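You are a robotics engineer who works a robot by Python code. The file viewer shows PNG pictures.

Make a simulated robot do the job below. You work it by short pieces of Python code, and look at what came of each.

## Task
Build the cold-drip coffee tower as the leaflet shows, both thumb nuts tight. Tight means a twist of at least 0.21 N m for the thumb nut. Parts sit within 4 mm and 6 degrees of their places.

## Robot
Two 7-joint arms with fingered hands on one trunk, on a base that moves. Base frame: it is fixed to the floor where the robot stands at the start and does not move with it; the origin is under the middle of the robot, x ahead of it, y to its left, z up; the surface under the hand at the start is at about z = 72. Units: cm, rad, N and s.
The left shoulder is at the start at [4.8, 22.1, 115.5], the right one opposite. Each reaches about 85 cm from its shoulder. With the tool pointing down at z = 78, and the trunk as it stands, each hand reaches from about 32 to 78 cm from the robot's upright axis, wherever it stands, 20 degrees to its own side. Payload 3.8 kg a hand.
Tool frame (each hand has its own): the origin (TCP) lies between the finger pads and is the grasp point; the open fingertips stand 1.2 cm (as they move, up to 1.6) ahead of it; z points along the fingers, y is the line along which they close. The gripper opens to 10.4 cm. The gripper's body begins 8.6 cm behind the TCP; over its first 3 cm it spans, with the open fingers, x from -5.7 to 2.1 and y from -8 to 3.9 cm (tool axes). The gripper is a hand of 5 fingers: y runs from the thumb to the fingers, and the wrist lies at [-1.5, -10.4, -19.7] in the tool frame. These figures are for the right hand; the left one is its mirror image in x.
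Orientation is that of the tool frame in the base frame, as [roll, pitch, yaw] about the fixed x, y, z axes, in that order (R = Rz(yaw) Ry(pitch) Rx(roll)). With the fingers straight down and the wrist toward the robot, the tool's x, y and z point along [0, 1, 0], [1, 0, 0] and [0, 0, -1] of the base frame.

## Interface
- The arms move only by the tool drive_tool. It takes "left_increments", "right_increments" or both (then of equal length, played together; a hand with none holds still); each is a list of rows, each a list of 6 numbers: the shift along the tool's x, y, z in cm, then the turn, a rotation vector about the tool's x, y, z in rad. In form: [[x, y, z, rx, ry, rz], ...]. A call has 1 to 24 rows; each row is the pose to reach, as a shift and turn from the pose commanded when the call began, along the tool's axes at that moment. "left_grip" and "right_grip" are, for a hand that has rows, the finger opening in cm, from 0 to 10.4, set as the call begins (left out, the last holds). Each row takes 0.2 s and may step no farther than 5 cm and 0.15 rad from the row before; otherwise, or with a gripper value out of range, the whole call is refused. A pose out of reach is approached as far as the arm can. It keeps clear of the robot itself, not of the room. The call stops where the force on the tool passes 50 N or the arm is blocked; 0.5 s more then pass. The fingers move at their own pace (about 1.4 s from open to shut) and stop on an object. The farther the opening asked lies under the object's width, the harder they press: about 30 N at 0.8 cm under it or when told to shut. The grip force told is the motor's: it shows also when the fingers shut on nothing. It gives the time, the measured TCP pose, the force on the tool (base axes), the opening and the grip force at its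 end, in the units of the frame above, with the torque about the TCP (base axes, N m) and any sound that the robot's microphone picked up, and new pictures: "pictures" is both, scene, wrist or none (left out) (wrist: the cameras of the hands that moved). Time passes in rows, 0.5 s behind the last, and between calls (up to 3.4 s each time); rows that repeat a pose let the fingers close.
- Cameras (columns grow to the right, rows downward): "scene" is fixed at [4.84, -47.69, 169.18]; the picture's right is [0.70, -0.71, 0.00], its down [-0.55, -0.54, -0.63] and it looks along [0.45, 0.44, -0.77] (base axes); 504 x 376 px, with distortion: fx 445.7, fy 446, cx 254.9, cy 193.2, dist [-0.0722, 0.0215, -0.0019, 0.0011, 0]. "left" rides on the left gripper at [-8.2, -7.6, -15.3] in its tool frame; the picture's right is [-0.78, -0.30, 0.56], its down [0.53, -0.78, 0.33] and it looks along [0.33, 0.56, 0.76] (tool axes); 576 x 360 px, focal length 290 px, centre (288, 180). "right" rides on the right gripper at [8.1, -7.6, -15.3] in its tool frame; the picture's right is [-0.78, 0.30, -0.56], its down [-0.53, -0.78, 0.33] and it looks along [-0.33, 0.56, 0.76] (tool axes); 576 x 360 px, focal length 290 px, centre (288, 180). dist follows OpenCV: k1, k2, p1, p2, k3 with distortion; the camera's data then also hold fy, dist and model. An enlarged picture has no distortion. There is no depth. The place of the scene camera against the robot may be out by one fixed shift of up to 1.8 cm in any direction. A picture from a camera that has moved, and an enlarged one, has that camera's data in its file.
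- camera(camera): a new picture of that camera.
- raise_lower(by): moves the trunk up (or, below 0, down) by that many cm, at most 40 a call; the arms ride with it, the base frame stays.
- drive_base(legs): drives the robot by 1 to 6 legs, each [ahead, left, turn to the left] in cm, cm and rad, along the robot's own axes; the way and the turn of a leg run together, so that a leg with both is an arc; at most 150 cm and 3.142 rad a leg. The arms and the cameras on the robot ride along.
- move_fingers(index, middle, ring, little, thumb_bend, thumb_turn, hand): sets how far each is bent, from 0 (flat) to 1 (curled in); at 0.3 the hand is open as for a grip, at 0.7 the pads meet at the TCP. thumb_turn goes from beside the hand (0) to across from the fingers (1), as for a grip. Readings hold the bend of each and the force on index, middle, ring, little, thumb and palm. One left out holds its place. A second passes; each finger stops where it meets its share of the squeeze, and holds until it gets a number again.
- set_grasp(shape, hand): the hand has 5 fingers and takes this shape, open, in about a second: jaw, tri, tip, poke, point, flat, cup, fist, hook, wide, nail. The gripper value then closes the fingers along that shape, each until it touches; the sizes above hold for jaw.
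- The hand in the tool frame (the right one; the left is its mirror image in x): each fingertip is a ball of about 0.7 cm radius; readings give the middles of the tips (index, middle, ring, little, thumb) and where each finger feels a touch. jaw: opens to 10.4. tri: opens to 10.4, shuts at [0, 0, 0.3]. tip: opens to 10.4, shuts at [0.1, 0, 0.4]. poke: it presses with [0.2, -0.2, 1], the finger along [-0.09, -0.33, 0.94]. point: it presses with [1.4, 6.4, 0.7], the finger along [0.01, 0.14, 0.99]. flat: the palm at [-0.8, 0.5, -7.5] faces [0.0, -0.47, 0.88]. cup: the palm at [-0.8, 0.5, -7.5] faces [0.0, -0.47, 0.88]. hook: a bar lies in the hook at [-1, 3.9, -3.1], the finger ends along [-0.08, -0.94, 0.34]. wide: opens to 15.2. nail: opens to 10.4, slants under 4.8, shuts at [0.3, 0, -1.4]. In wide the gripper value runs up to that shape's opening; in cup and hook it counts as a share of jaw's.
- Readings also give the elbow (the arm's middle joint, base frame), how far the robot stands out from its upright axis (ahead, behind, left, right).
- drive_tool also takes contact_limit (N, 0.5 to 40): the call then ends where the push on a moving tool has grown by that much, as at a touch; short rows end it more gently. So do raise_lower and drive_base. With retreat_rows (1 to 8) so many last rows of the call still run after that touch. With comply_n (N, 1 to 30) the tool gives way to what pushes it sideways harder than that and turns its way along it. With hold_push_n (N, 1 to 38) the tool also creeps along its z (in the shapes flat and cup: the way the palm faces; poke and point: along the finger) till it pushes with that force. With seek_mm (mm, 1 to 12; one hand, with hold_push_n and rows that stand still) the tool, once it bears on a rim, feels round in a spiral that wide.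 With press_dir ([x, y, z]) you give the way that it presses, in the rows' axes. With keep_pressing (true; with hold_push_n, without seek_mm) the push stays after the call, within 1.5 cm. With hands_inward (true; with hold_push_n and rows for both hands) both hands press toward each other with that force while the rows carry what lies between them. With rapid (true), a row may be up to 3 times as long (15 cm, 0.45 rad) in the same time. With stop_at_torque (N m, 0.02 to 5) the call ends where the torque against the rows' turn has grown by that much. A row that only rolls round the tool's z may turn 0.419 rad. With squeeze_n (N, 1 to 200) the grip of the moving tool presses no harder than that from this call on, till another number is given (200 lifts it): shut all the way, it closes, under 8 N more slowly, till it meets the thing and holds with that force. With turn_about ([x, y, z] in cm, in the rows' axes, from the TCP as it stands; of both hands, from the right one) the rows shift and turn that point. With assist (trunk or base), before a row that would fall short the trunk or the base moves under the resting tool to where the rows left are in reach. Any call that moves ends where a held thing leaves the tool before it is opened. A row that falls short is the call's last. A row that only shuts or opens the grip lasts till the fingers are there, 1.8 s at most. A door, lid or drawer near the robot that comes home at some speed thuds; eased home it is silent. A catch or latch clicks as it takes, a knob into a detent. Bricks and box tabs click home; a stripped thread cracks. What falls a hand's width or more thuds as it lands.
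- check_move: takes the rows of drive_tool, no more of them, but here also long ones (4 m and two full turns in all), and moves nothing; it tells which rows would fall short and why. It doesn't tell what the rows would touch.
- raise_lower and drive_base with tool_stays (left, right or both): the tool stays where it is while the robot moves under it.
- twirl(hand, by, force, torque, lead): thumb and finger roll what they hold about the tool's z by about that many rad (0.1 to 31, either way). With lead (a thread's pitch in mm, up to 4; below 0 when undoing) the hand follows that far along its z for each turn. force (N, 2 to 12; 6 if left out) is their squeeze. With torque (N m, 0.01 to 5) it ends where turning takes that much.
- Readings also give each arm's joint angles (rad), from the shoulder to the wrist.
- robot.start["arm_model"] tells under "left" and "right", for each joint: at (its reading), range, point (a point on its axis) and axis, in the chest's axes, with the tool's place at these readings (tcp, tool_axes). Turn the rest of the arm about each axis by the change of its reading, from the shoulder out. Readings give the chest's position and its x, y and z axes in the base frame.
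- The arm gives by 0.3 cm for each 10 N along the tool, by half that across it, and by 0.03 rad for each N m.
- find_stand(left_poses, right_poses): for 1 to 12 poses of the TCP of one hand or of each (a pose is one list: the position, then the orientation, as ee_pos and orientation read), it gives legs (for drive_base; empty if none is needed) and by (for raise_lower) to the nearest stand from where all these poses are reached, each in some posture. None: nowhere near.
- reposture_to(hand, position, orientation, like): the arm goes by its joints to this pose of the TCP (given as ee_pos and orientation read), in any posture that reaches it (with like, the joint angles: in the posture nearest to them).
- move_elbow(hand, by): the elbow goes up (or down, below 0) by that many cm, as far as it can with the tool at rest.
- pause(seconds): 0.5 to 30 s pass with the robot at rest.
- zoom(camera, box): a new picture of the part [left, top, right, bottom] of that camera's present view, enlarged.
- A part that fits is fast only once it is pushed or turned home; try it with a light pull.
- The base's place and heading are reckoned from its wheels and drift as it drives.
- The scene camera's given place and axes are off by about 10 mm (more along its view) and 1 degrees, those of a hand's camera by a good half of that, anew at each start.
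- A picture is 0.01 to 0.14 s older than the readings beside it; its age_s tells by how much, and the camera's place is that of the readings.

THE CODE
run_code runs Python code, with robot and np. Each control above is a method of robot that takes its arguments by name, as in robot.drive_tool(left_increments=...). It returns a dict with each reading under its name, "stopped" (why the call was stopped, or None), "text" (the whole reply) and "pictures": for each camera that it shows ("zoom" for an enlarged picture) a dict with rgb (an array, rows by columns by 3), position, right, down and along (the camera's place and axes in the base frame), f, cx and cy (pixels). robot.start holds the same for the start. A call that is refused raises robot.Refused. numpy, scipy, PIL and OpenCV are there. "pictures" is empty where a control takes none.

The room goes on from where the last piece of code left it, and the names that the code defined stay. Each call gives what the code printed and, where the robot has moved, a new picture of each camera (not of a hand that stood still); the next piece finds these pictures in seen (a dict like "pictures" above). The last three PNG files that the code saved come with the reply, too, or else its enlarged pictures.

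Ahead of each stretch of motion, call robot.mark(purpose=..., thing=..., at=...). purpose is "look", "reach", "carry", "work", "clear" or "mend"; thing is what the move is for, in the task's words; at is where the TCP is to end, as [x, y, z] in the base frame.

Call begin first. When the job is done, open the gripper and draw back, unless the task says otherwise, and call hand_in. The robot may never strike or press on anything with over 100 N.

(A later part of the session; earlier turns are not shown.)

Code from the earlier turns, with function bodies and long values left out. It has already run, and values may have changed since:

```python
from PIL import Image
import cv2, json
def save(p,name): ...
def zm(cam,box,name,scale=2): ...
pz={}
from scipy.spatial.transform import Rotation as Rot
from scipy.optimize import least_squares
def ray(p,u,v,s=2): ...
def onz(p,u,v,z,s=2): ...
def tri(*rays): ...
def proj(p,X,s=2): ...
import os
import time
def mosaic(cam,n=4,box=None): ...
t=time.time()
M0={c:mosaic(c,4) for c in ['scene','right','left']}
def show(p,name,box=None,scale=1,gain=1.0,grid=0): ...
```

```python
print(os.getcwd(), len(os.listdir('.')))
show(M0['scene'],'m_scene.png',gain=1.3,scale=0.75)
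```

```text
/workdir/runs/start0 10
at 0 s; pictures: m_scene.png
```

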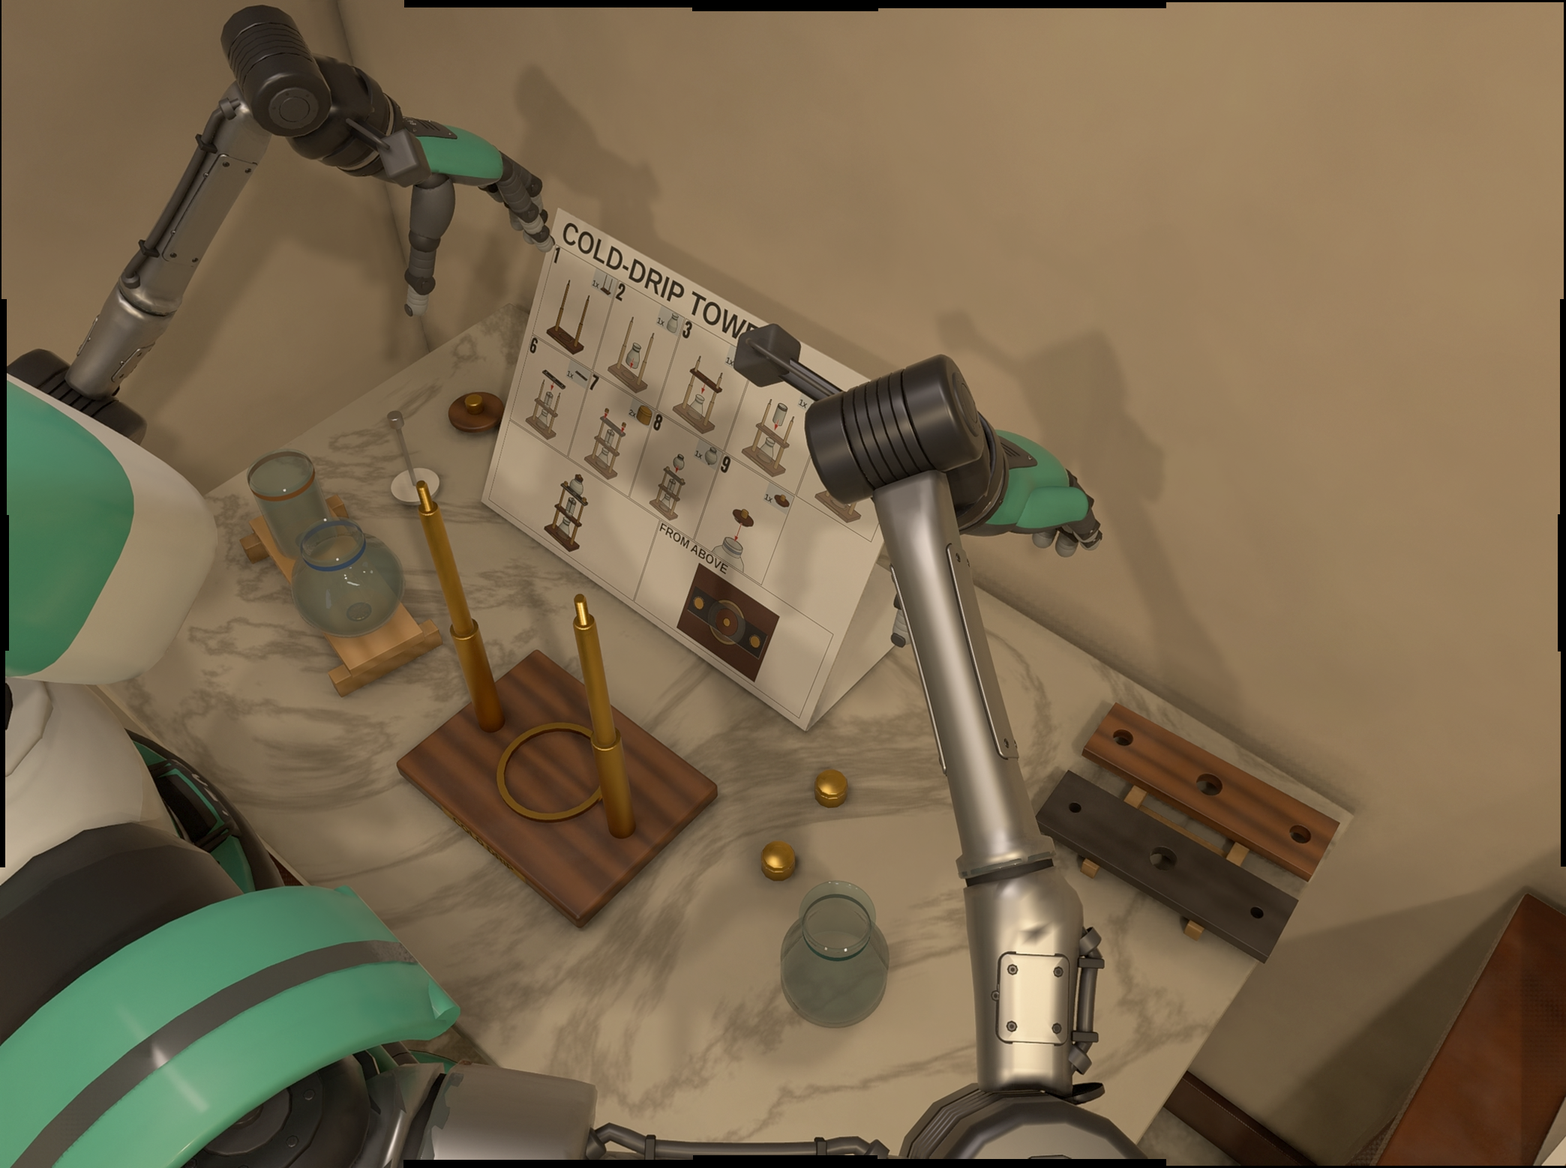

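View /workdir/runs/start0/b.png

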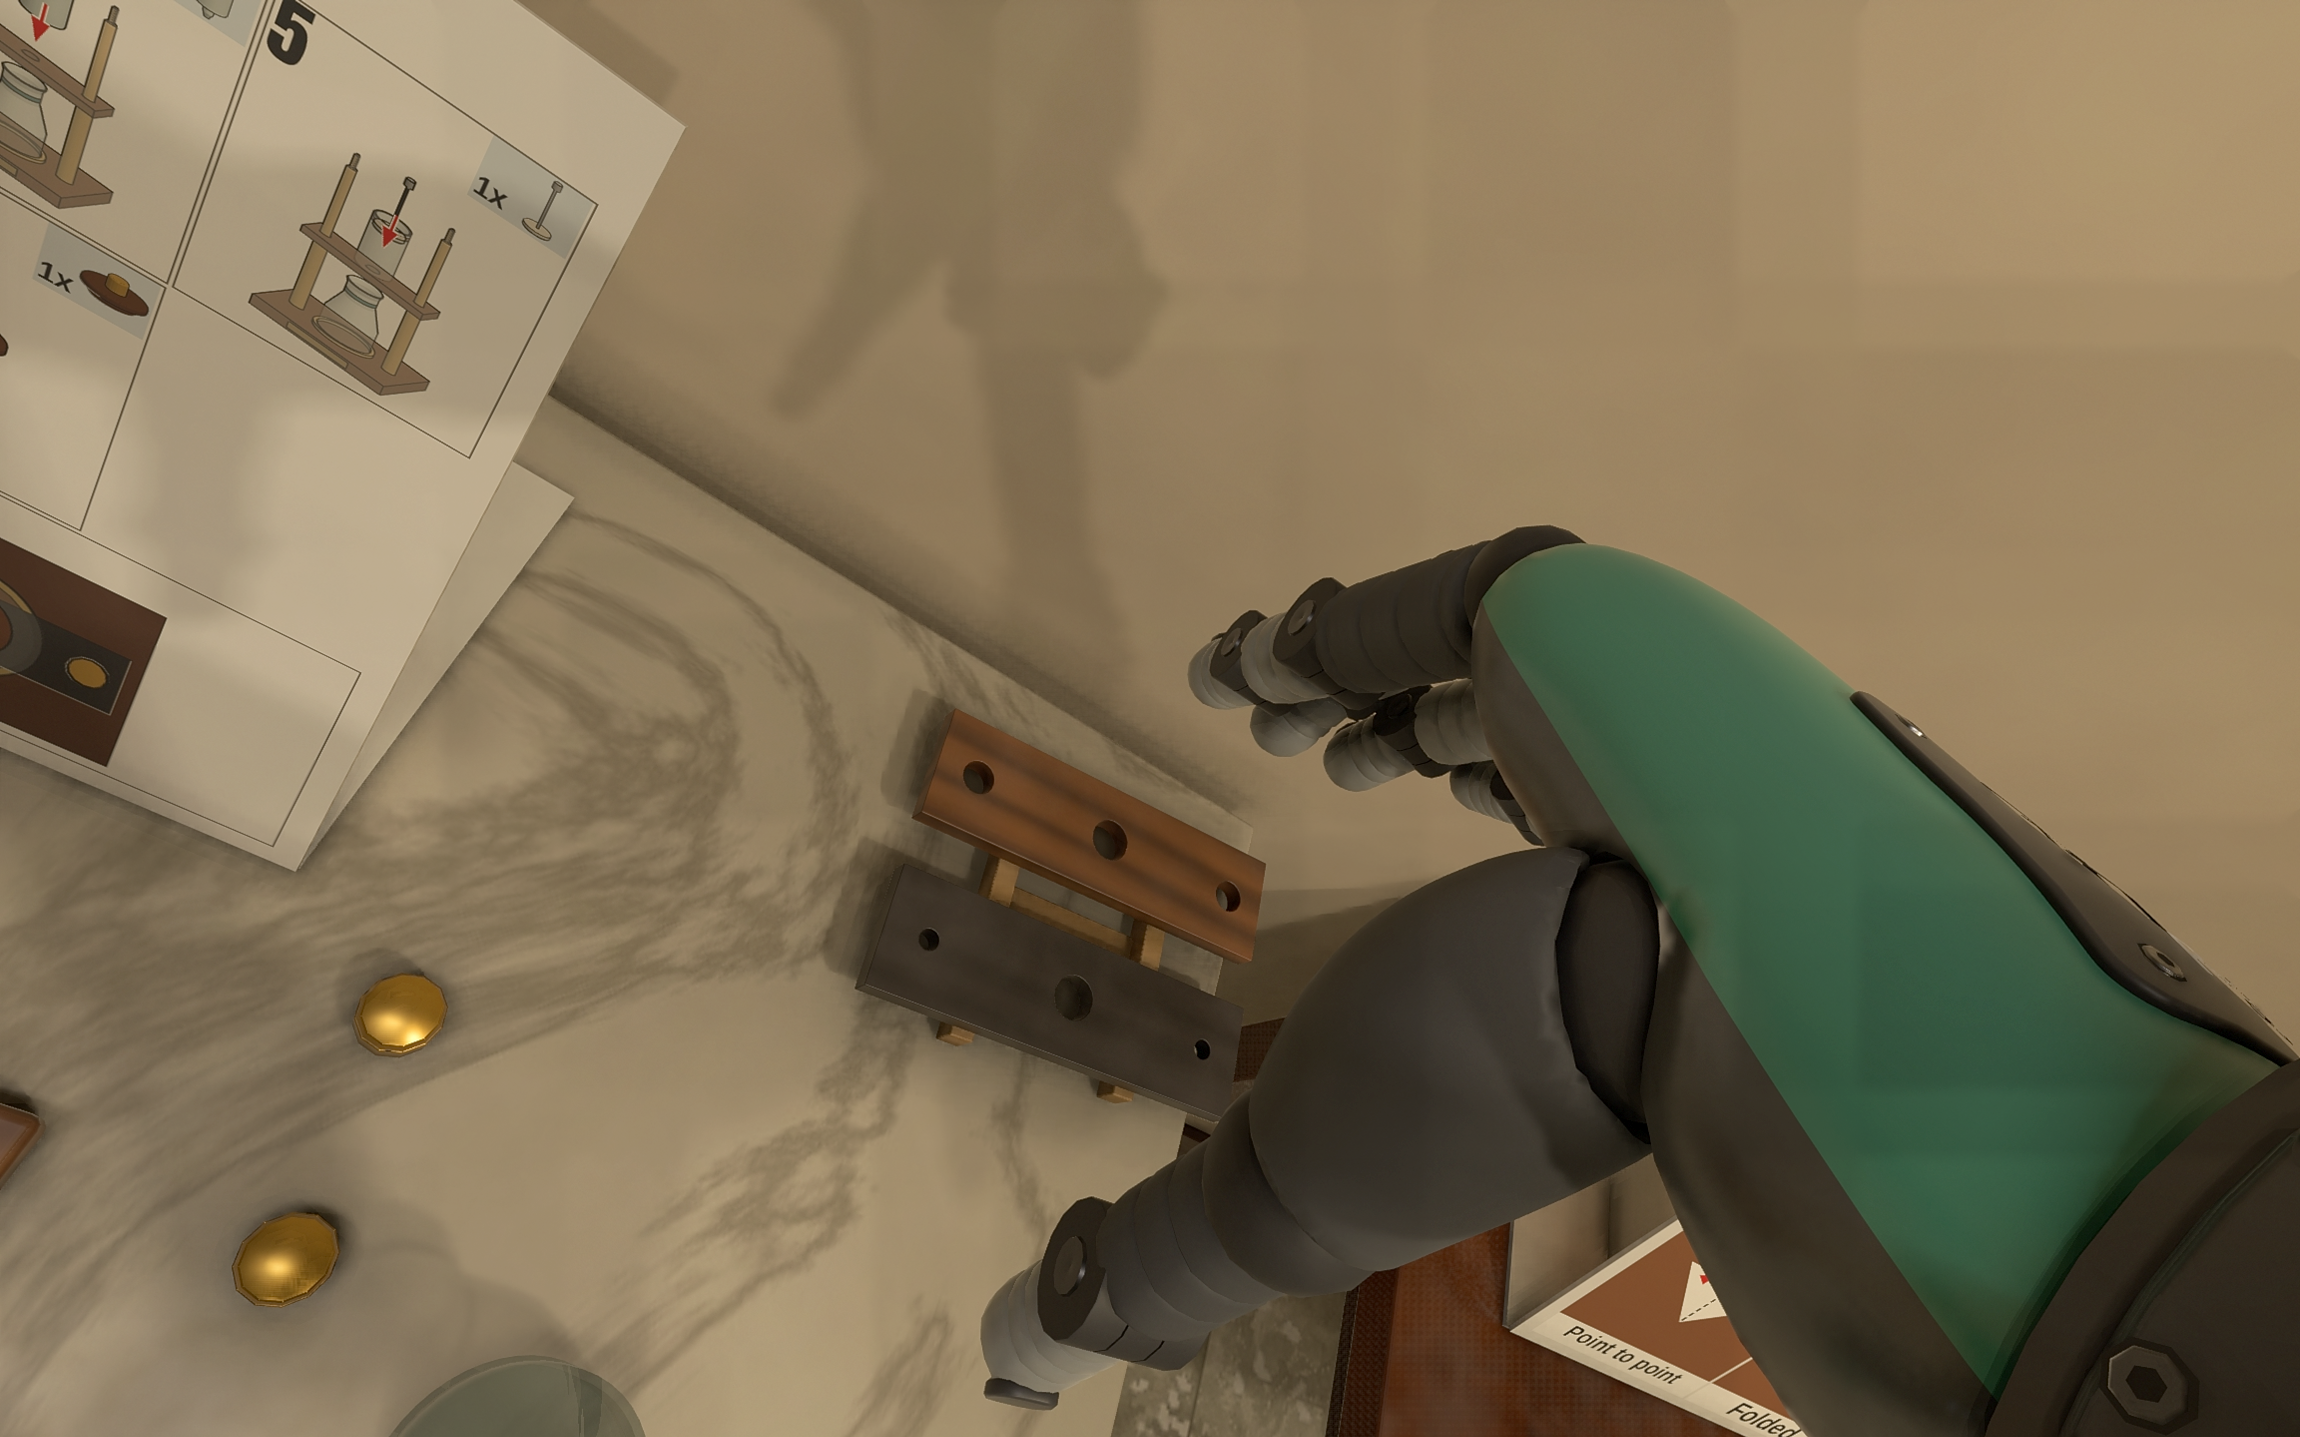

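View /workdir/runs/start0/c.png

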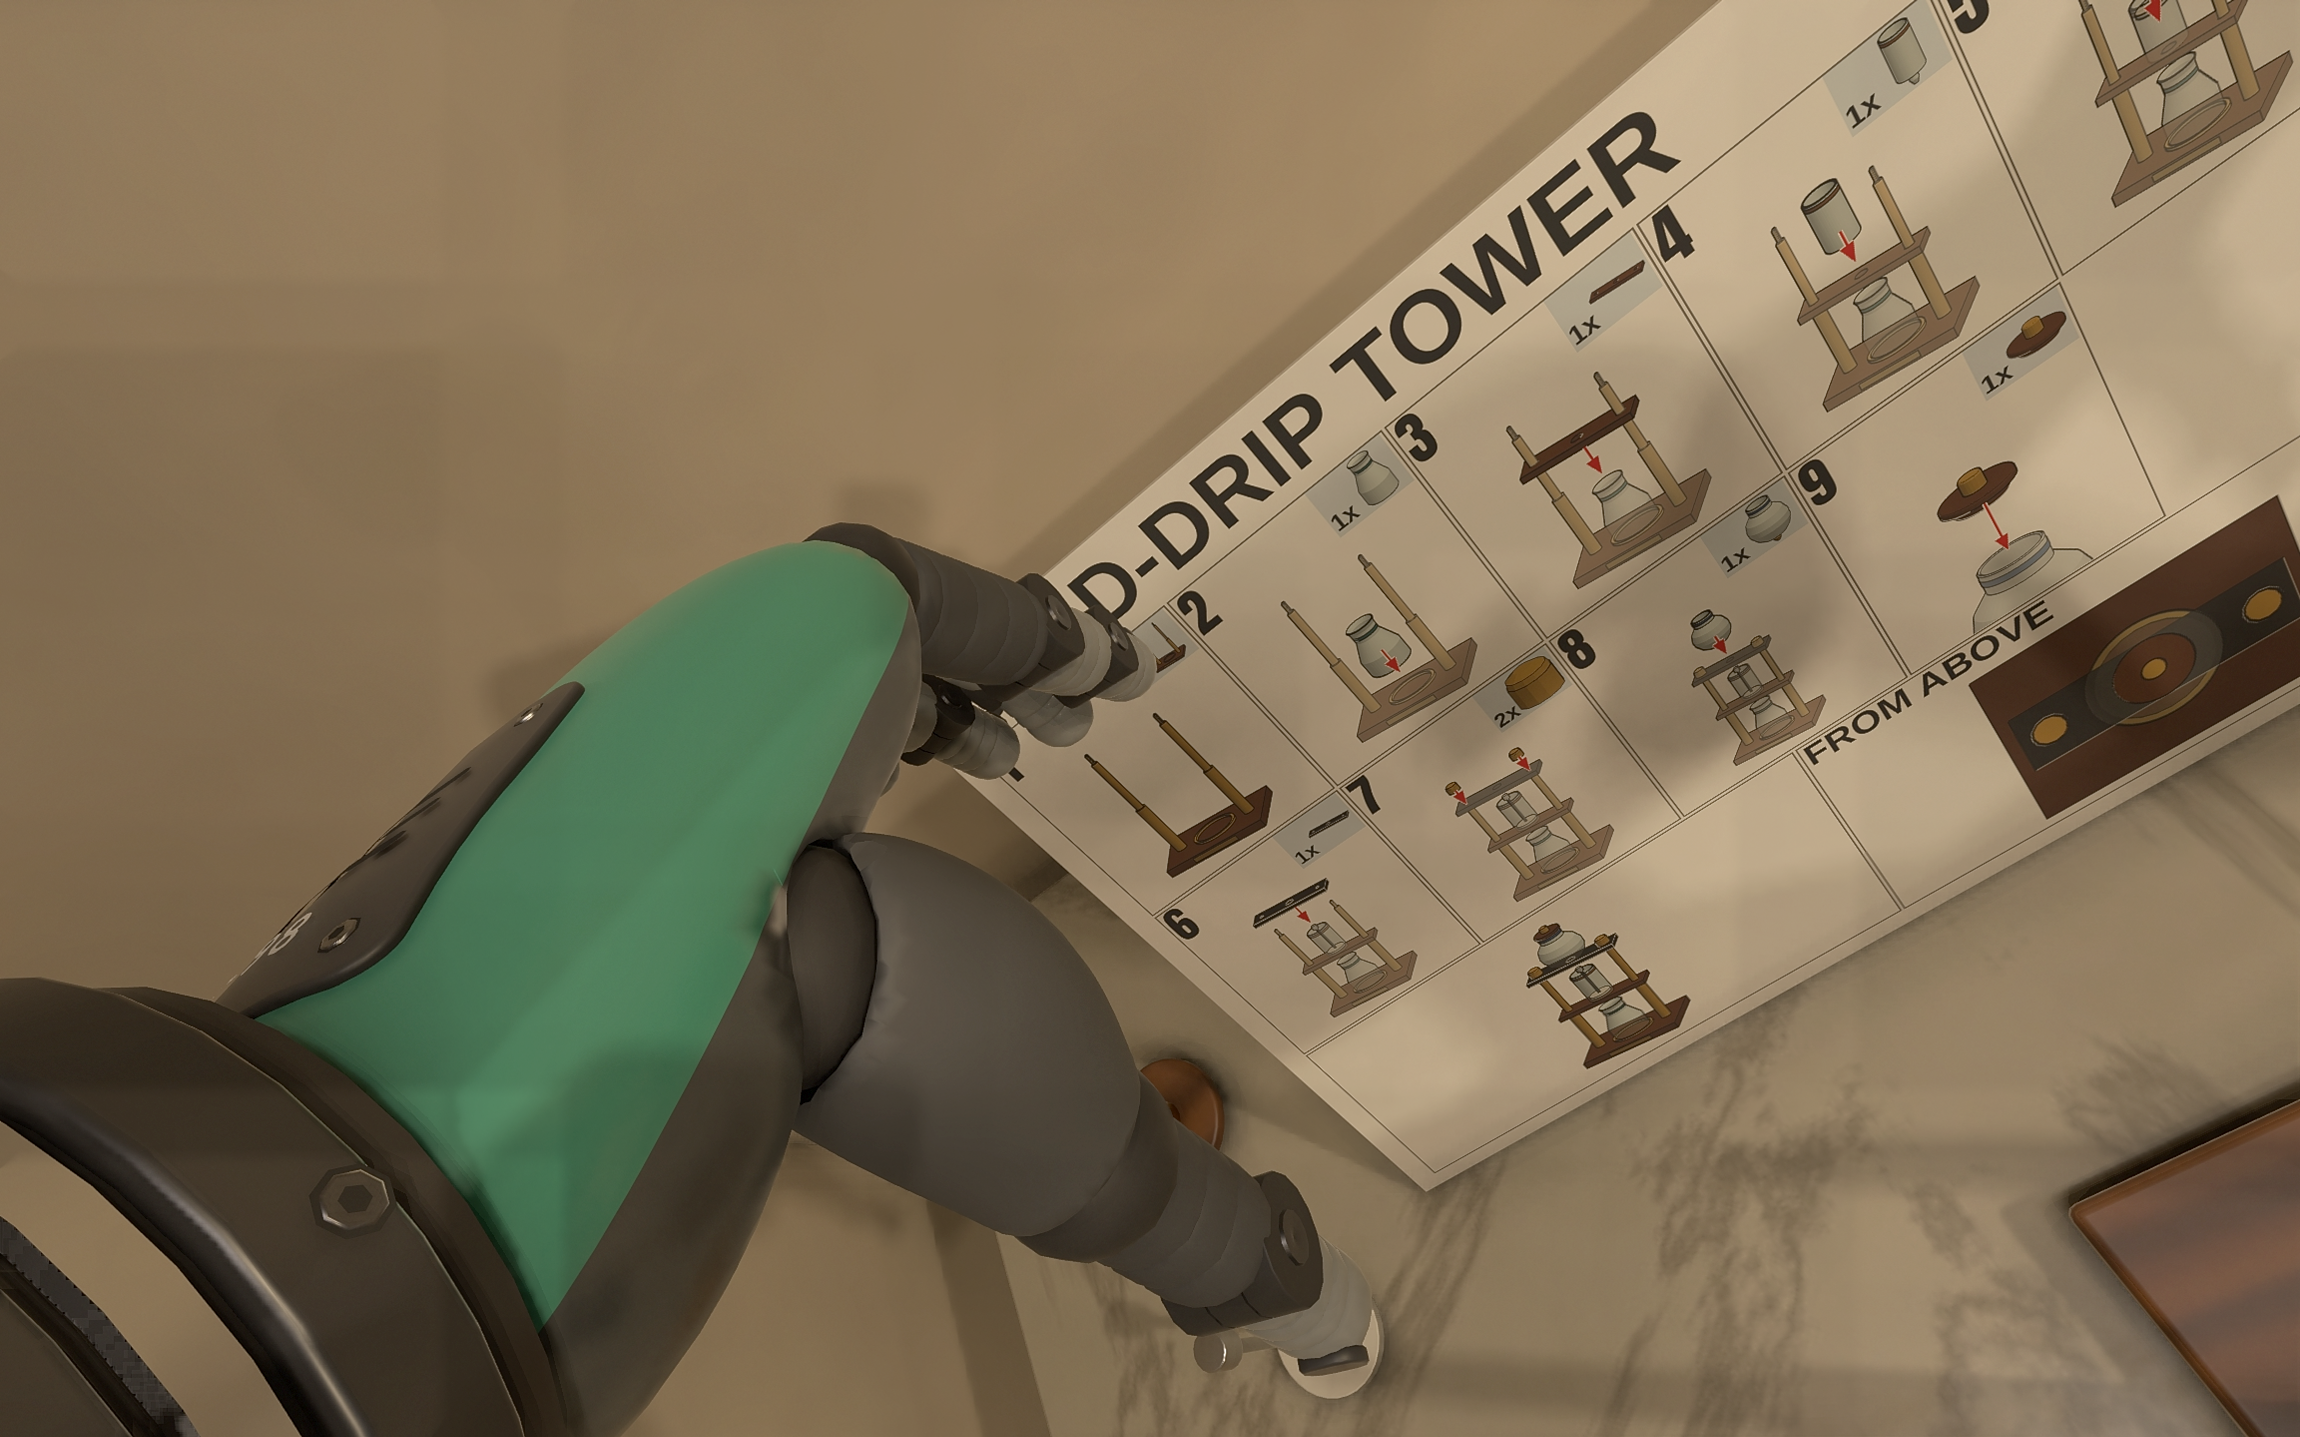

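```python
def pose(r,h):
    return np.array(r[h+'_ee_pos'],float), Rot.from_euler('xyz',r[h+'_orientation']).as_matrix()
last=robot.start
def P(p,X):
    X=np.array(X,float)-p['position']; z=X@p['along']
    return np.stack([(X@p['right'])/z*p['f']+p['cx'],(X@p['down'])/z*p['f']+p['cy']],-1)
def R1(p,u,v): return ray(p,u,v,1)
def Z1(p,u,v,z): return onz(p,u,v,z,1)
def ortho(p,O,ex,ey,w,h,res):
    a,b=np.meshgrid((np.arange(w)+.5)*res,(np.arange(h)+.5)*res)
    X=O+a[...,None]*ex+b[...,None]*ey
    uv=P(p,X).astype(np.float32)-0.5
    bad=((X-p['position'])@p['along'])<1
    uv[bad]=-10
    src=p['rgb']
    return cv2.remap(src,uv[...,0],uv[...,1],cv2.INTER_LINEAR)
def hp(im,s1=1.2,s2=12):
    g=np.log(cv2.cvtColor(im,cv2.COLOR_RGB2GRAY).astype(np.float32)+8)
    return cv2.GaussianBlur(g,(0,0),s1)-cv2.GaussianBlur(g,(0,0),s2)
def planematch(pa,pb,O,ex,ey,w,h,res,ps=40,search=70,step=30,thr=0.7,rth=1.5,dbg=None):
    O=np.array(O,float);ex=np.array(ex,float);ey=np.array(ey,float)
    A=ortho(pa,O,ex,ey,w,h,res);B=ortho(pb,O,ex,ey,w,h,res)
    a=hp(A);b=hp(B)
    va=cv2.erode((A.sum(2)>0).astype(np.uint8),np.ones((25,25)));vb=cv2.erode((B.sum(2)>0).astype(np.uint8),np.ones((25,25)))
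    def run(b,vb,search,thr):
        m=[]
        for y in range(ps,h-ps,step):
            for x in range(ps,w-ps,step):
                if not va[y-ps:y+ps,x-ps:x+ps].all(): continue
                t=a[y-ps:y+ps,x-ps:x+ps]
                if t.std()<0.012: continue
                x0,y0=max(0,x-ps-search),max(0,y-ps-search)
                s=b[y0:y+ps+search,x0:x+ps+search]
                c=cv2.matchTemplate(s,t,cv2.TM_CCOEFF_NORMED)
                _,mv,_,(i,j)=cv2.minMaxLoc(c)
                if mv<thr or i==0 or j==0 or i==c.shape[1]-1 or j==c.shape[0]-1: continue
                if not vb[y0+j:y0+j+2*ps,x0+i:x0+i+2*ps].all(): continue
                Hs=np.array([[c[j,i+1]+c[j,i-1]-2*mv,(c[j+1,i+1]+c[j-1,i-1]-c[j+1,i-1]-c[j-1,i+1])/4],[0,c[j+1,i]+c[j-1,i]-2*mv]]);Hs[1,0]=Hs[0,1]
                ev=np.linalg.eigvalsh(-Hs)
                if ev[0]<0.12*ev[1] or ev[0]<=0: continue
                d=-np.linalg.solve(Hs,[(c[j,i+1]-c[j,i-1])/2,(c[j+1,i]-c[j-1,i])/2])
                m.append([x,y,x0+i+ps+d[0],y0+j+ps+d[1],mv])
        return np.array(m)
    m=run(b,vb,search,thr-0.15)
    if len(m)<6: return None
    Hm,inl=cv2.estimateAffine2D(m[:,:2].astype(np.float32),m[:,2:4].astype(np.float32),ransacReprojThreshold=4.0)
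    Hm=np.vstack([Hm,[0,0,1]])
    for it in range(2):
        b2=cv2.warpPerspective(b,Hm,(w,h),flags=cv2.INTER_LINEAR|cv2.WARP_INVERSE_MAP); vb2=cv2.warpPerspective(vb,Hm,(w,h),flags=cv2.INTER_NEAREST|cv2.WARP_INVERSE_MAP)
        m=run(b2,vb2,10,thr)
        if len(m)<5: return None
        q=cv2.perspectiveTransform((m[None,:,2:4]-.5).astype(np.float64),Hm)[0]+.5
        if len(m)>25: H2,inl=cv2.findHomography(m[:,:2]-.5,q-.5,cv2.RANSAC,rth)
        else:
            H2,inl=cv2.estimateAffine2D((m[:,:2]-.5).astype(np.float32),(q-.5).astype(np.float32),ransacReprojThreshold=rth);H2=np.vstack([H2,[0,0,1]])
        Hm=H2
    inl=inl.ravel()>0
    m=m[inl];q=q[inl]
    if dbg:
        im=np.hstack([A,B]).copy()
        for k in range(len(m)):
            cv2.circle(im,(int(m[k,0]),int(m[k,1])),3,(255,0,0),-1);cv2.circle(im,(int(q[k,0])+w,int(q[k,1])),3,(255,0,0),-1)
        Image.fromarray(im).resize((1200,int(1200*h/2/w))).save(dbg)
    XA=O+m[:,0:1]*res*ex+m[:,1:2]*res*ey; XB=O+q[:,0:1]*res*ex+q[:,1:2]*res*ey
    return P(pa,XA),P(pb,XB)
mt={}
mt['sr_t']=planematch(M0['scene'],M0['right'],[80,5,72],[0,-1,0],[-1,0,0],800,800,0.06,dbg='a.png',ps=30,step=20)
mt['sl_t']=planematch(M0['scene'],M0['left'],[70,50,72],[0,-1,0],[-1,0,0],800,700,0.06,dbg='b.png',ps=30,step=20,thr=0.6)
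print({k:(None if v is None else len(v[0])) for k,v in mt.items()})
s=4/3
c1=tri(R1(M0['scene'],482*s,500*s),R1(M0['left'],1426,1191)); c2=tri(R1(M0['scene'],806*s,730*s),R1(M0['right'],297,871)); c3=tri(R1(M0['scene'],679*s,335*s),R1(M0['left'],1386,427))
print(c1,c2,c3, tri(R1(M0['left'],2060,279),R1(M0['right'],169,286)))
```

```text
{'sr_t': 102, 'sl_t': 48}
(array([51.57, 40.24, 69.98]), [1.83, 1.83]) (array([54.99, -1.74, 67.66]), [1.21, 1.21]) (array([63.6 , 22.52, 96.18]), [1.79, 1.79]) (array([64.27,  6.62, 86.96]), [0.07, 0.07])
at 0 s; pictures: a.png, b.png
```

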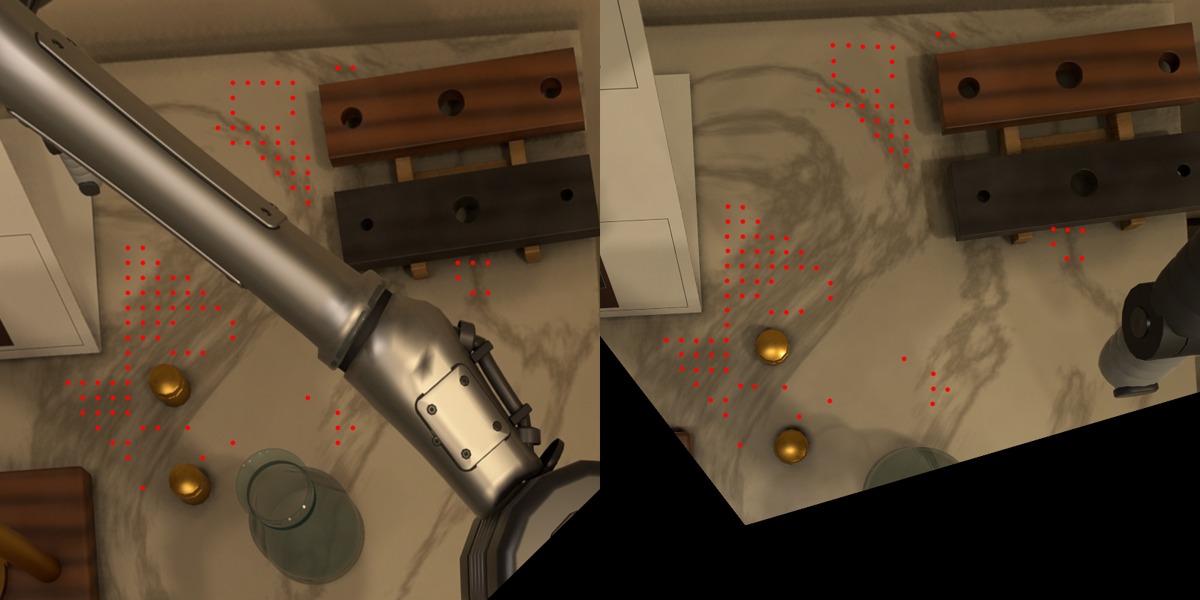

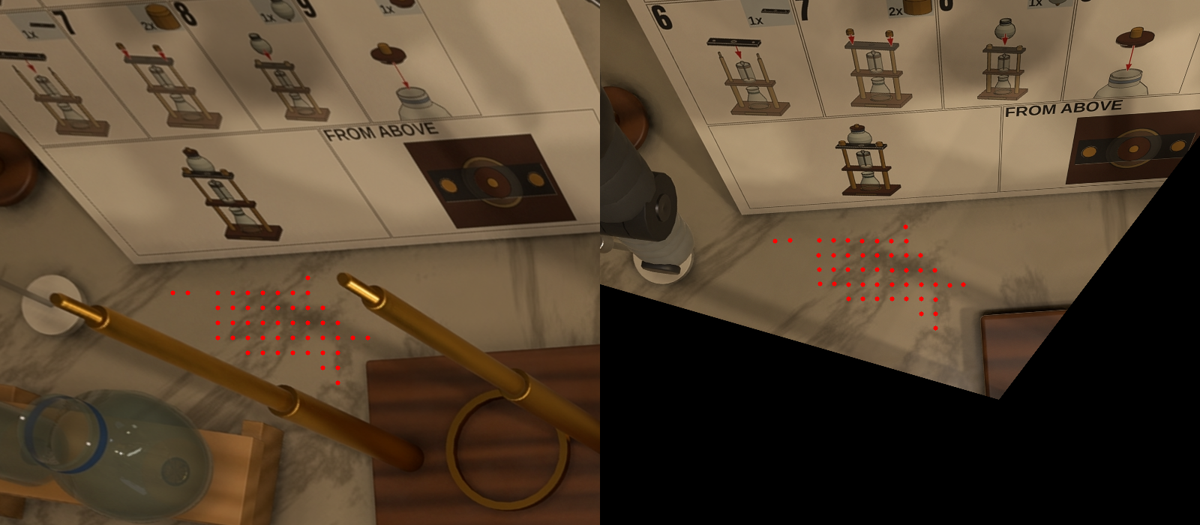

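```python
def tipsW(r,h):
    p,R=pose(r,h); return p+np.array(r[h+'_fingertips'])@R.T
def crop_overlay(p,box,scale,circ=[],pts=[],gain=1.5,lines=[]):
    x0,y0,x1,y1=[int(v) for v in box]
    im=np.array(Image.fromarray(p['rgb']).crop((x0,y0,x1,y1)))
    im=(255*(im/255.)**(1/gain)).astype(np.uint8)
    im=cv2.resize(im,None,fx=scale,fy=scale,interpolation=cv2.INTER_CUBIC)
    T=lambda u:(int(round(((u[0]-x0)*scale-.5)*16)),int(round(((u[1]-y0)*scale-.5)*16)))
    for X,r in circ:
        u=P(p,X); d=(np.array(X)-p['position'])
        n=d/np.linalg.norm(d); e1=np.cross(n,[0.3,0.2,1]);e1/=np.linalg.norm(e1);e2=np.cross(n,e1)
        th=np.linspace(0,2*np.pi,40)
        uv=P(p,np.array(X)+r*(np.cos(th)[:,None]*e1+np.sin(th)[:,None]*e2))
        cv2.polylines(im,[np.array([T(u) for u in uv])],True,(0,255,255),1,cv2.LINE_AA,4)
    for X in pts:
        cv2.circle(im,T(P(p,X)),40,(255,0,0),-1,cv2.LINE_AA,4)
    for L in lines:
        cv2.polylines(im,[np.array([T(u) for u in P(p,L)])],False,(0,255,0),1,cv2.LINE_AA,4)
    return im
def sheet(ims,name):
    h=max(i.shape[0] for i in ims)
    Image.fromarray(np.hstack([np.pad(i,((0,h-i.shape[0]),(0,4),(0,0))) for i in ims])).save(name)
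tr=tipsW(last,'right');tl=tipsW(last,'left')
print(P(M0['right'],tr),P(M0['left'],tl),P(M0['scene'],tl),P(M0['scene'],tr))
sheet([crop_overlay(M0['right'],[1160,600,1460,820],2,[(x,.7) for x in tr]),crop_overlay(M0['right'],[950,1220,1170,1437],2,[(x,.7) for x in tr])],'a.png')
sheet([crop_overlay(M0['left'],[900,600,1200,820],2,[(x,.7) for x in tl]),crop_overlay(M0['left'],[1200,1200,1420,1420],2,[(x,.7) for x in tl])],'b.png')
sheet([crop_overlay(M0['scene'],[520,240,780,440],2,[(x,.7) for x in tl]),crop_overlay(M0['scene'],[1150,660,1500,890],2,[(x,.7) for x in tr])],'c.png')
```

```text
[[1219.25  649.54]
 [1283.45  699.79]
 [1362.2   734.26]
 [1483.53  751.9 ]
 [1026.38 1320.15]] [[1091.33  656.44]
 [1022.48  702.82]
 [ 941.95  739.74]
 [ 819.03  757.98]
 [1284.43 1330.84]] [[772.27 302.13]
 [755.55 290.15]
 [737.44 271.83]
 [715.15 237.03]
 [610.41 381.89]] [[1401.34  661.96]
 [1429.13  680.84]
 [1461.52  692.06]
 [1490.85  682.81]
 [1252.66  801.77]]
at 0 s; pictures: a.png, b.png, c.png
```

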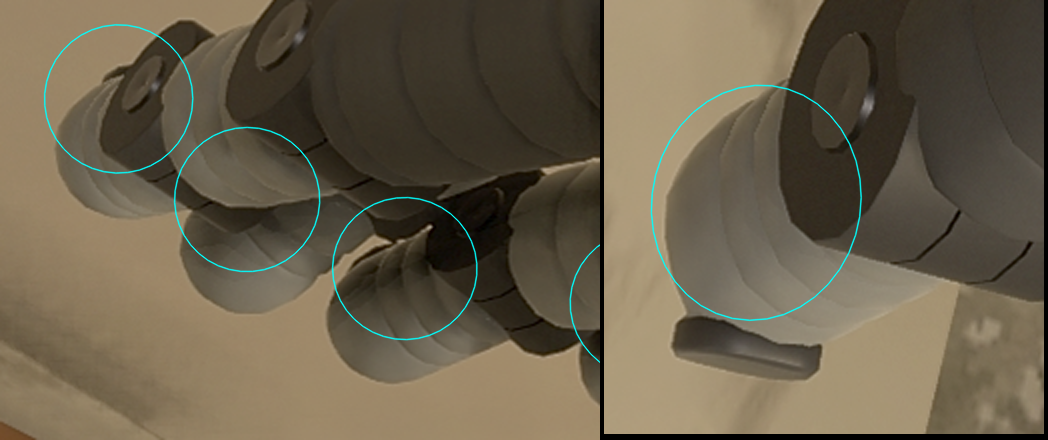

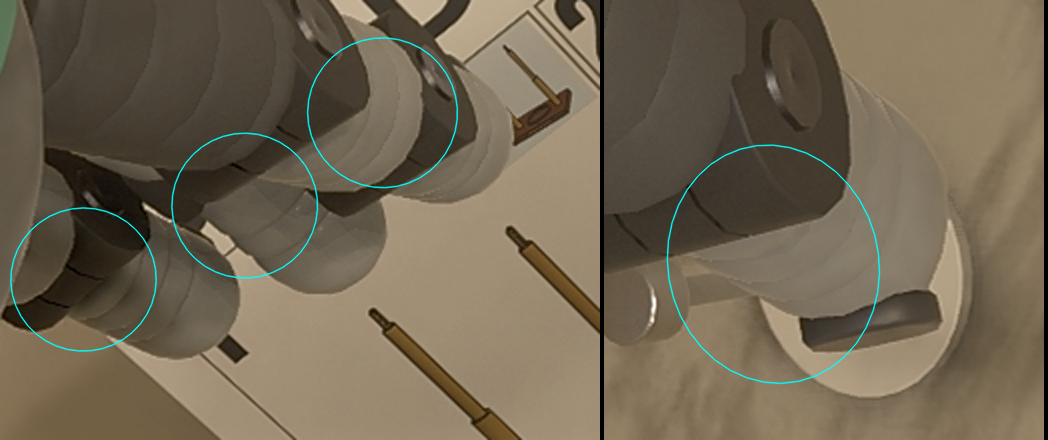

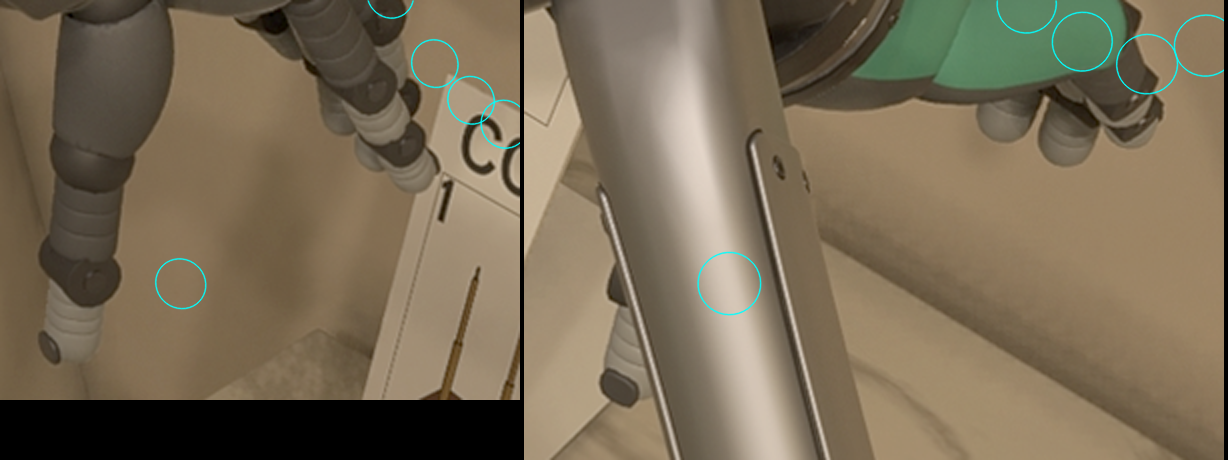

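```python
from scipy.sparse import lil_matrix
V={}   # views
def addview(name,p,cam):
    p=dict(p);p['cam']=cam
    for k in ['position','right','down','along']: p[k]=np.array(p[k],float)
    V[name]=p; return p
for c in M0: addview(c[0]+'0',M0[c],c)
CAL={c:np.zeros(6) for c in ['scene','left','right']}
VD={}
def corr(p,cal=None,dv=None):
    c=CAL[p['cam']] if cal is None else cal
    if dv is not None: c=c+dv
    Rc=np.stack([p['right'],p['down'],p['along']],1)
    U,_,Wt=np.linalg.svd(Rc);Rc=U@Wt
    R2=Rc@Rot.from_rotvec(c[3:]).as_matrix()
    q=dict(p);q['position']=p['position']+Rc@c[:3];q['right'],q['down'],q['along']=R2.T
    return q
def C(n): return corr(V[n],dv=VD.get(n))
PM=[]  # table pair matches (va,vb,ua,ub)
PT={}  # named points: {name:{view:(u,v)}}
KN=[]  # known 3D: (view,X,(u,v),sigma cm)
PM.append(('s0','r0',*mt['sr_t']));PM.append(('s0','l0',*mt['sl_t']))
for k,u in zip([0,1,2,4],[(1222,675),(1283.5,723.5),(1357,758.5),(1029.5,1334)]): KN.append(('r0',tr[k],u,0.08 if k<4 else 0.15))
for k,u in zip([0,1,2,4],[(1123,667),(1060.5,714),(987,746.5),(1323,1308)]): KN.append(('l0',tl[k],u,0.08 if k<4 else 0.2))
for k,u in zip([0,1,2,4],[(726,324.5),(709,314),(691,296),(556.5,409)]): KN.append(('s0',tl[k],u,0.12))
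for k,u in zip([1,2,3,4],[(1390,717),(1421,728),(1453,720),(1203,842)]): KN.append(('s0',tr[k],u,0.15))
def conv(pa,pb,u,v,s=2):
    o,d=ray(pa,u,v,s); return tuple(P(pb,o+50*d))
for nm,a,b in [('brL',(340,143),(465,164)),('brM',(551,258),(648,251)),('brR',(774,380),(812,329)),('bkL',(222,314),(397,388)),('bkM',(438,439),(597,469)),('bkR',(668,572),(776,541)),
   ('brc1',(323,59),(432,70)),('brc2',(870,353),(864,284)),('bkc1',(207,223),(362,285)),('bkc2',(769,541),(833,484))]:
    PT[nm]={'s0':conv(pz['boards'],V['s0'],*a),'r0':conv(pz['r_boards'],V['r0'],*b)}
PT['lf1']={'s0':(482*s,500*s),'l0':(1426,1191)}
PT['lf2']={'s0':(806*s,730*s),'r0':(297,871)}
PT['lf3']={'l0':(2060,279),'r0':(169,286)}
PT['lf4']={'l0':(2166,516),'r0':(80,530),'s0':(762*s,584*s)}
PT['lf5']={'l0':(2278,495),'r0':(167,618),'s0':(779*s,616*s)}
# leaflet plane matches
A_=tri(R1(V['s0'],*PT['lf1']['s0']),R1(V['l0'],*PT['lf1']['l0']))[0]
ZT=[72.]
def rays(p,uv):
    uv=np.atleast_2d(np.array(uv,float))
    d=p['along']+np.outer((uv[:,0]-p['cx'])/p['f'],p['right'])+np.outer((uv[:,1]-p['cy'])/p['f'],p['down'])
    return d/np.linalg.norm(d,axis=1)[:,None]
FM=[] # free pair matches
EXTRA=[]
def BA(verbose=True,zprior=(72,1.0)):
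    names=list(V); hv=[n for n in names]
    def unpack(x):
        cal={c:x[6*i:6*i+6] for i,c in enumerate(['scene','left','right'])}
        dv={n:x[19+6*i:25+6*i] for i,n in enumerate(hv)}
        return cal,x[18],dv
    def res(x,det=False):
        cal,zt,dv=unpack(x)
        Q={n:corr(V[n],cal[V[n]['cam']],dv[n]) for n in names}
        r=[];info={}
        r.append(cal['scene']/np.array([1.5,1.5,1.8,.017,.017,.017]))
        for c in ['left','right']: r.append(cal[c]/np.array([.4,.4,.5,.009,.009,.009]))
        r.append([(zt-zprior[0])/zprior[1]])
        for n in hv:
            sg=V[n].get('sg',[.03,.03,.03,.001,.001,.001] if V[n]['cam']!='scene' else [.01,.01,.01,.0002,.0002,.0002])
            r.append(dv[n]/np.array(sg))
        for a,b,ua,ub in PM:
            da=rays(Q[a],ua);db=rays(Q[b],ub)
            Xa=Q[a]['position']+da*((zt-Q[a]['position'][2])/da[:,2])[:,None];Xb=Q[b]['position']+db*((zt-Q[b]['position'][2])/db[:,2])[:,None]
            e=(Xa-Xb)[:,:2];info['T',a,b]=np.sqrt((e**2).mean()).round(3)
            r.append(e.ravel()/0.03*min(1,np.sqrt(25/len(e))))
        for a,b,ua,ub in FM:
            da=rays(Q[a],ua);db=rays(Q[b],ub);n=np.cross(da,db);n/=np.linalg.norm(n,axis=1)[:,None]
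            e=n@(Q[a]['position']-Q[b]['position']);info['F',a,b]=np.sqrt((e**2).mean()).round(3)
            r.append(e/0.03*min(1,np.sqrt(25/len(e))))
        XP={}
        for nm,ob in PT.items():
            if len(ob)<2: continue
            rs=[(Q[n]['position'],rays(Q[n],u)[0]) for n,u in ob.items()]
            X,e=tri(*rs);XP[nm]=X;info[nm]=(X.round(2),e)
            for o,d in rs: r.append(np.cross(X-o,d)/0.04)
        kk=[]
        for n,X,u,sg in KN:
            e=np.cross(X-Q[n]['position'],rays(Q[n],u)[0]);r.append(e/sg);kk.append(round(float(np.linalg.norm(e)),2))
        info['KN']=kk
        for f in EXTRA: r.append(np.atleast_1d(f(Q,XP,zt)))
        if det: return info
        return np.concatenate(r)
    x0=np.concatenate([CAL['scene'],CAL['left'],CAL['right'],ZT]+[VD.get(n,np.zeros(6)) for n in hv])
    so=least_squares(res,x0,loss='soft_l1',f_scale=2,x_scale=np.array([1,1,1,.02,.02,.02]*3+[1]+[1,1,1,.02,.02,.02]*len(hv)))
    cal,zt,dv=unpack(so.x);CAL.update(cal);ZT[0]=zt;VD.update(dv)
    sd=np.sqrt(np.diag(np.linalg.inv(so.jac.T@so.jac)))
    for i,c in enumerate(['scene','left','right']): print(c,CAL[c][:3],np.degrees(CAL[c][3:]),'sd',sd[6*i:6*i+3],np.degrees(sd[6*i+3:6*i+6]))
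    print('table',round(zt,2),round(sd[18],2))
    info=res(so.x,True)
    if verbose:
        for k,v in info.items(): print(k,v)
    return info
BA();
```

```text
scene [ 1.7  -0.74  2.39] [ 0.7   0.4  -0.04] sd [0.25 0.17 0.23] [0.1  0.15 0.1 ]
left [-0.62 -0.05 -1.45] [ 0.34 -0.03 -0.02] sd [0.12 0.1  0.19] [0.19 0.23 0.12]
right [-0.18 -0.14 -0.35] [ 0.81  0.41 -0.54] sd [0.08 0.09 0.1 ] [0.2  0.14 0.11]
table 71.99 0.21
('T', 's0', 'r0') 0.027
('T', 's0', 'l0') 0.017
brL (array([ 72.42, -23.53,  74.73]), [0.01, 0.01])
brM (array([ 73.52, -31.25,  74.74]), [0.01, 0.01])
brR (array([ 74.66, -38.98,  74.69]), [0.0, 0.0])
bkL (array([ 64.09, -24.71,  74.79]), [0.02, 0.02])
bkM (array([ 65.21, -32.41,  74.75]), [0.01, 0.01])
bkR (array([ 66.35, -40.17,  74.67]), [0.01, 0.01])
brc1 (array([ 75.  , -21.  ,  74.56]), [0.03, 0.03])
brc2 (array([ 77.79, -40.7 ,  74.67]), [0.01, 0.01])
bkc1 (array([ 66.6, -22.2,  74.7]), [0.03, 0.03])
bkc2 (array([ 69.49, -41.86,  74.67]), [0.01, 0.01])
lf1 (array([52.69, 38.72, 72.82]), [0.04, 0.04])
lf2 (array([55.34, -3.11, 72.81]), [0.02, 0.02])
lf3 (array([63.8 ,  6.44, 88.44]), [0.0, 0.0])
lf4 (array([59.44,  6.22, 80.95]), [0.03, 0.02, 0.05])
lf5 (array([58.81,  3.45, 79.59]), [0.02, 0.03, 0.04])
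KN [0.04, 0.04, 0.05, 0.05, 0.09, 0.02, 0.05, 0.24, 0.08, 0.03, 0.07, 0.14, 0.07, 0.09, 0.1, 0.18]
at 0 s; pictures: none, as the robot has not moved
```

```python
def X_(nm): return tri(*[(C(n)['position'],rays(C(n),u)[0]) for n,u in PT[nm].items()])[0]
a,b,c=X_('lf1'),X_('lf2'),X_('lf3')
ex=(b-a)/np.linalg.norm(b-a);ey=(c-a)-((c-a)@ex)*ex;ey/=np.linalg.norm(ey)
LEAF=(a+ey*31,ex,-ey)
print(LEAF)
m=planematch(C('s0'),C('l0'),*LEAF,840,620,0.05,ps=25,step=35,search=20); print(len(m[0])); FM.append(('s0','l0',*m))
m=planematch(C('r0'),C('l0'),*LEAF,840,620,0.05,ps=25,step=25,search=20); print(len(m[0])); FM.append(('r0','l0',*m))
m=planematch(C('s0'),C('r0'),*LEAF,840,620,0.05,ps=25,step=25,search=20); print(None if m is None else len(m[0])); 
if m is not None: FM.append(('s0','r0',*m))
info=BA(False);print([(k,v) for k,v in info.items() if isinstance(k,tuple) or k=='KN'])
M6=mosaic('scene',6,[105,140,240,310]); addview('s0b',M6,'scene'); print(M6['rgb'].shape)
show(M6,'a.png',gain=1.5)
```

```text
(array([68.19, 39.69, 99.65]), array([ 0.06, -1.  , -0.  ]), array([-0.5 , -0.03, -0.87]))
182
15
34
scene [ 1.65 -0.9   2.16] [ 0.6   0.44 -0.01] sd [0.22 0.15 0.19] [0.09 0.13 0.09]
left [-0.62 -0.04 -1.42] [0.34 0.01 0.02] sd [0.09 0.08 0.14] [0.16 0.17 0.1 ]
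right [-0.27 -0.15 -0.41] [ 0.76  0.57 -0.57] sd [0.06 0.08 0.09] [0.18 0.1  0.1 ]
table 71.95 0.18
[(('T', 's0', 'r0'), np.float64(0.028)), (('T', 's0', 'l0'), np.float64(0.018)), (('F', 's0', 'l0'), np.float64(0.008)), (('F', 'r0', 'l0'), np.float64(0.004)), (('F', 's0', 'r0'), np.float64(0.016)), ('KN', [0.02, 0.03, 0.05, 0.02, 0.07, 0.03, 0.07, 0.24, 0.12, 0.03, 0.04, 0.12, 0.07, 0.03, 0.11, 0.16])]
(1034, 825, 3)
at 0 s; pictures: a.png
```

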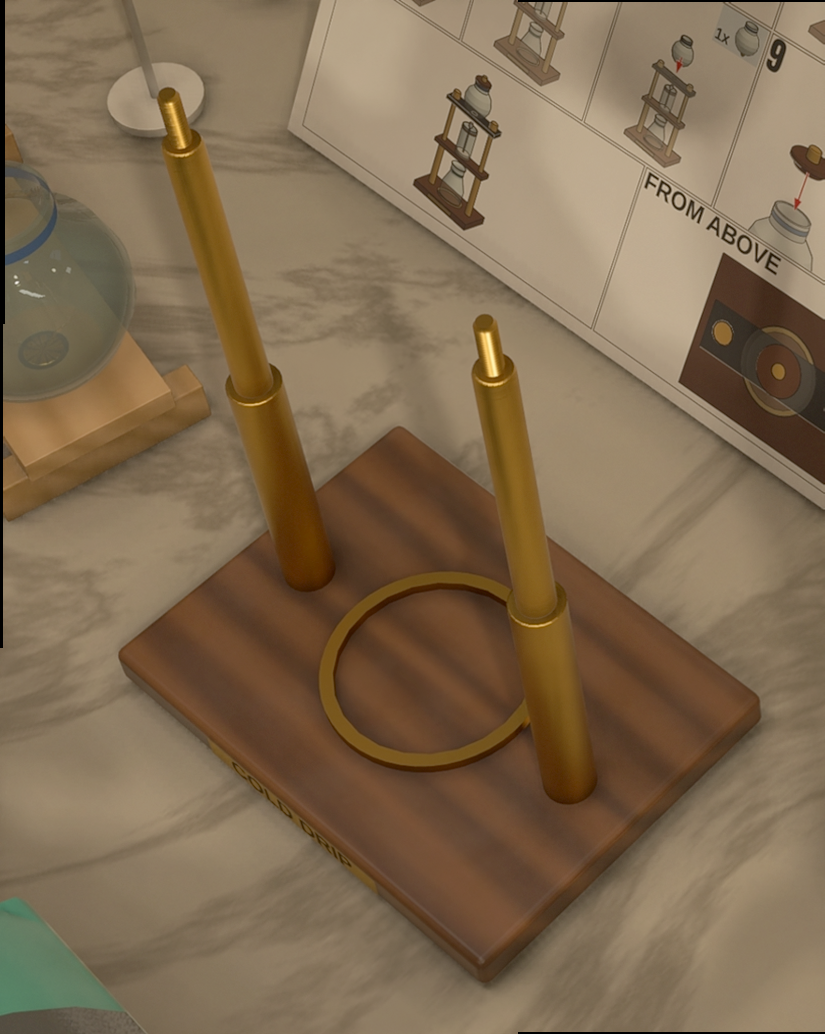

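```python
S=C('s0b')
print(tri(R1(S,399,425),R1(C('l0'),2068,1208)), tri(R1(S,762,700),R1(C('r0'),42,1117)))
def vert(p,xy,u,v):
    X,e=tri(R1(p,u,v),(np.array([xy[0],xy[1],0.]),np.array([0,0,1.]))); return X,e
for zb in [73.6,73.8,74.0]:
    print('zb',zb,[Z1(S,*u,zb)[:2] for u in [(399,425),(762,700),(484,966),(117,655)]])
    fl=Z1(S,309,567,zb);fr=Z1(S,569,778,zb);print(fl,fr,np.linalg.norm(fl-fr),(fl+fr)/2,Z1(S,434,671,zb+0.3))
    print([vert(S,fl,*u) for u in [(254,384),(182,142),(169,96)]]);print([vert(S,fr,*u) for u in [(537,604),(494,369),(485,323)]])
print(np.linalg.norm(X_('brL')-X_('brR')),np.linalg.norm(X_('bkL')-X_('bkR')))
addview('s0c',mosaic('scene',6,[65,110,175,230]),'scene'); show(V['s0c'],'a.png',gain=1.6,scale=1.5)
addview('s0d',mosaic('scene',6,[230,240,300,340]),'scene'); show(V['s0d'],'b.png',gain=1.6,scale=1.5)
```

```text
(array([44.33, 19.38, 73.87]), [0.05, 0.05]) (array([45.79, -2.31, 73.61]), [0.0, 0.0])
zb 73.6 [array([44.38, 19.6 ]), array([45.79, -2.31]), array([30.12, -3.29]), array([28.53, 18.47])]
[36.85 16.32 73.6 ] [37.82  0.6  73.6 ] 15.750174114766697 [37.34  8.46 73.6 ] [37.16  8.26 73.9 ]
[(array([36.83, 16.33, 86.14]), [0.03, 0.03]), (array([36.81, 16.34, 99.79]), [0.05, 0.05]), (array([ 36.82,  16.34, 102.08]), [0.04, 0.04])]
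[(array([37.81,  0.61, 86.08]), [0.01, 0.01]), (array([37.8 ,  0.61, 99.79]), [0.02, 0.02]), (array([ 37.8 ,   0.62, 102.15]), [0.03, 0.03])]
zb 73.8 [array([44.31, 19.46]), array([45.71, -2.4 ]), array([30.07, -3.38]), array([28.49, 18.33])]
[36.79 16.19 73.8 ] [37.75  0.5  73.8 ] 15.71683372499525 [37.27  8.34 73.8 ] [37.09  8.14 74.1 ]
[(array([36.76, 16.2 , 86.31]), [0.03, 0.03]), (array([36.75, 16.21, 99.94]), [0.05, 0.05]), (array([ 36.75,  16.2 , 102.22]), [0.04, 0.04])]
[(array([37.75,  0.5 , 86.25]), [0.01, 0.01]), (array([37.74,  0.51, 99.94]), [0.02, 0.02]), (array([ 37.73,   0.51, 102.29]), [0.03, 0.03])]
zb 74.0 [array([44.23, 19.32]), array([45.63, -2.5 ]), array([30.02, -3.47]), array([28.44, 18.19])]
[36.73 16.05 74.  ] [37.69  0.4  74.  ] 15.683493335223814 [37.21  8.23 74.  ] [37.03  8.02 74.3 ]
[(array([36.7 , 16.06, 86.48]), [0.03, 0.03]), (array([ 36.69,  16.07, 100.08]), [0.05, 0.05]), (array([ 36.69,  16.07, 102.36]), [0.04, 0.04])]
[(array([37.68,  0.4 , 86.43]), [0.01, 0.01]), (array([ 37.68,   0.41, 100.08]), [0.02, 0.02]), (array([ 37.67,   0.41, 102.43]), [0.03, 0.03])]
15.652239701795489 15.656349770165617
at 0 s; pictures: a.png, b.png
```

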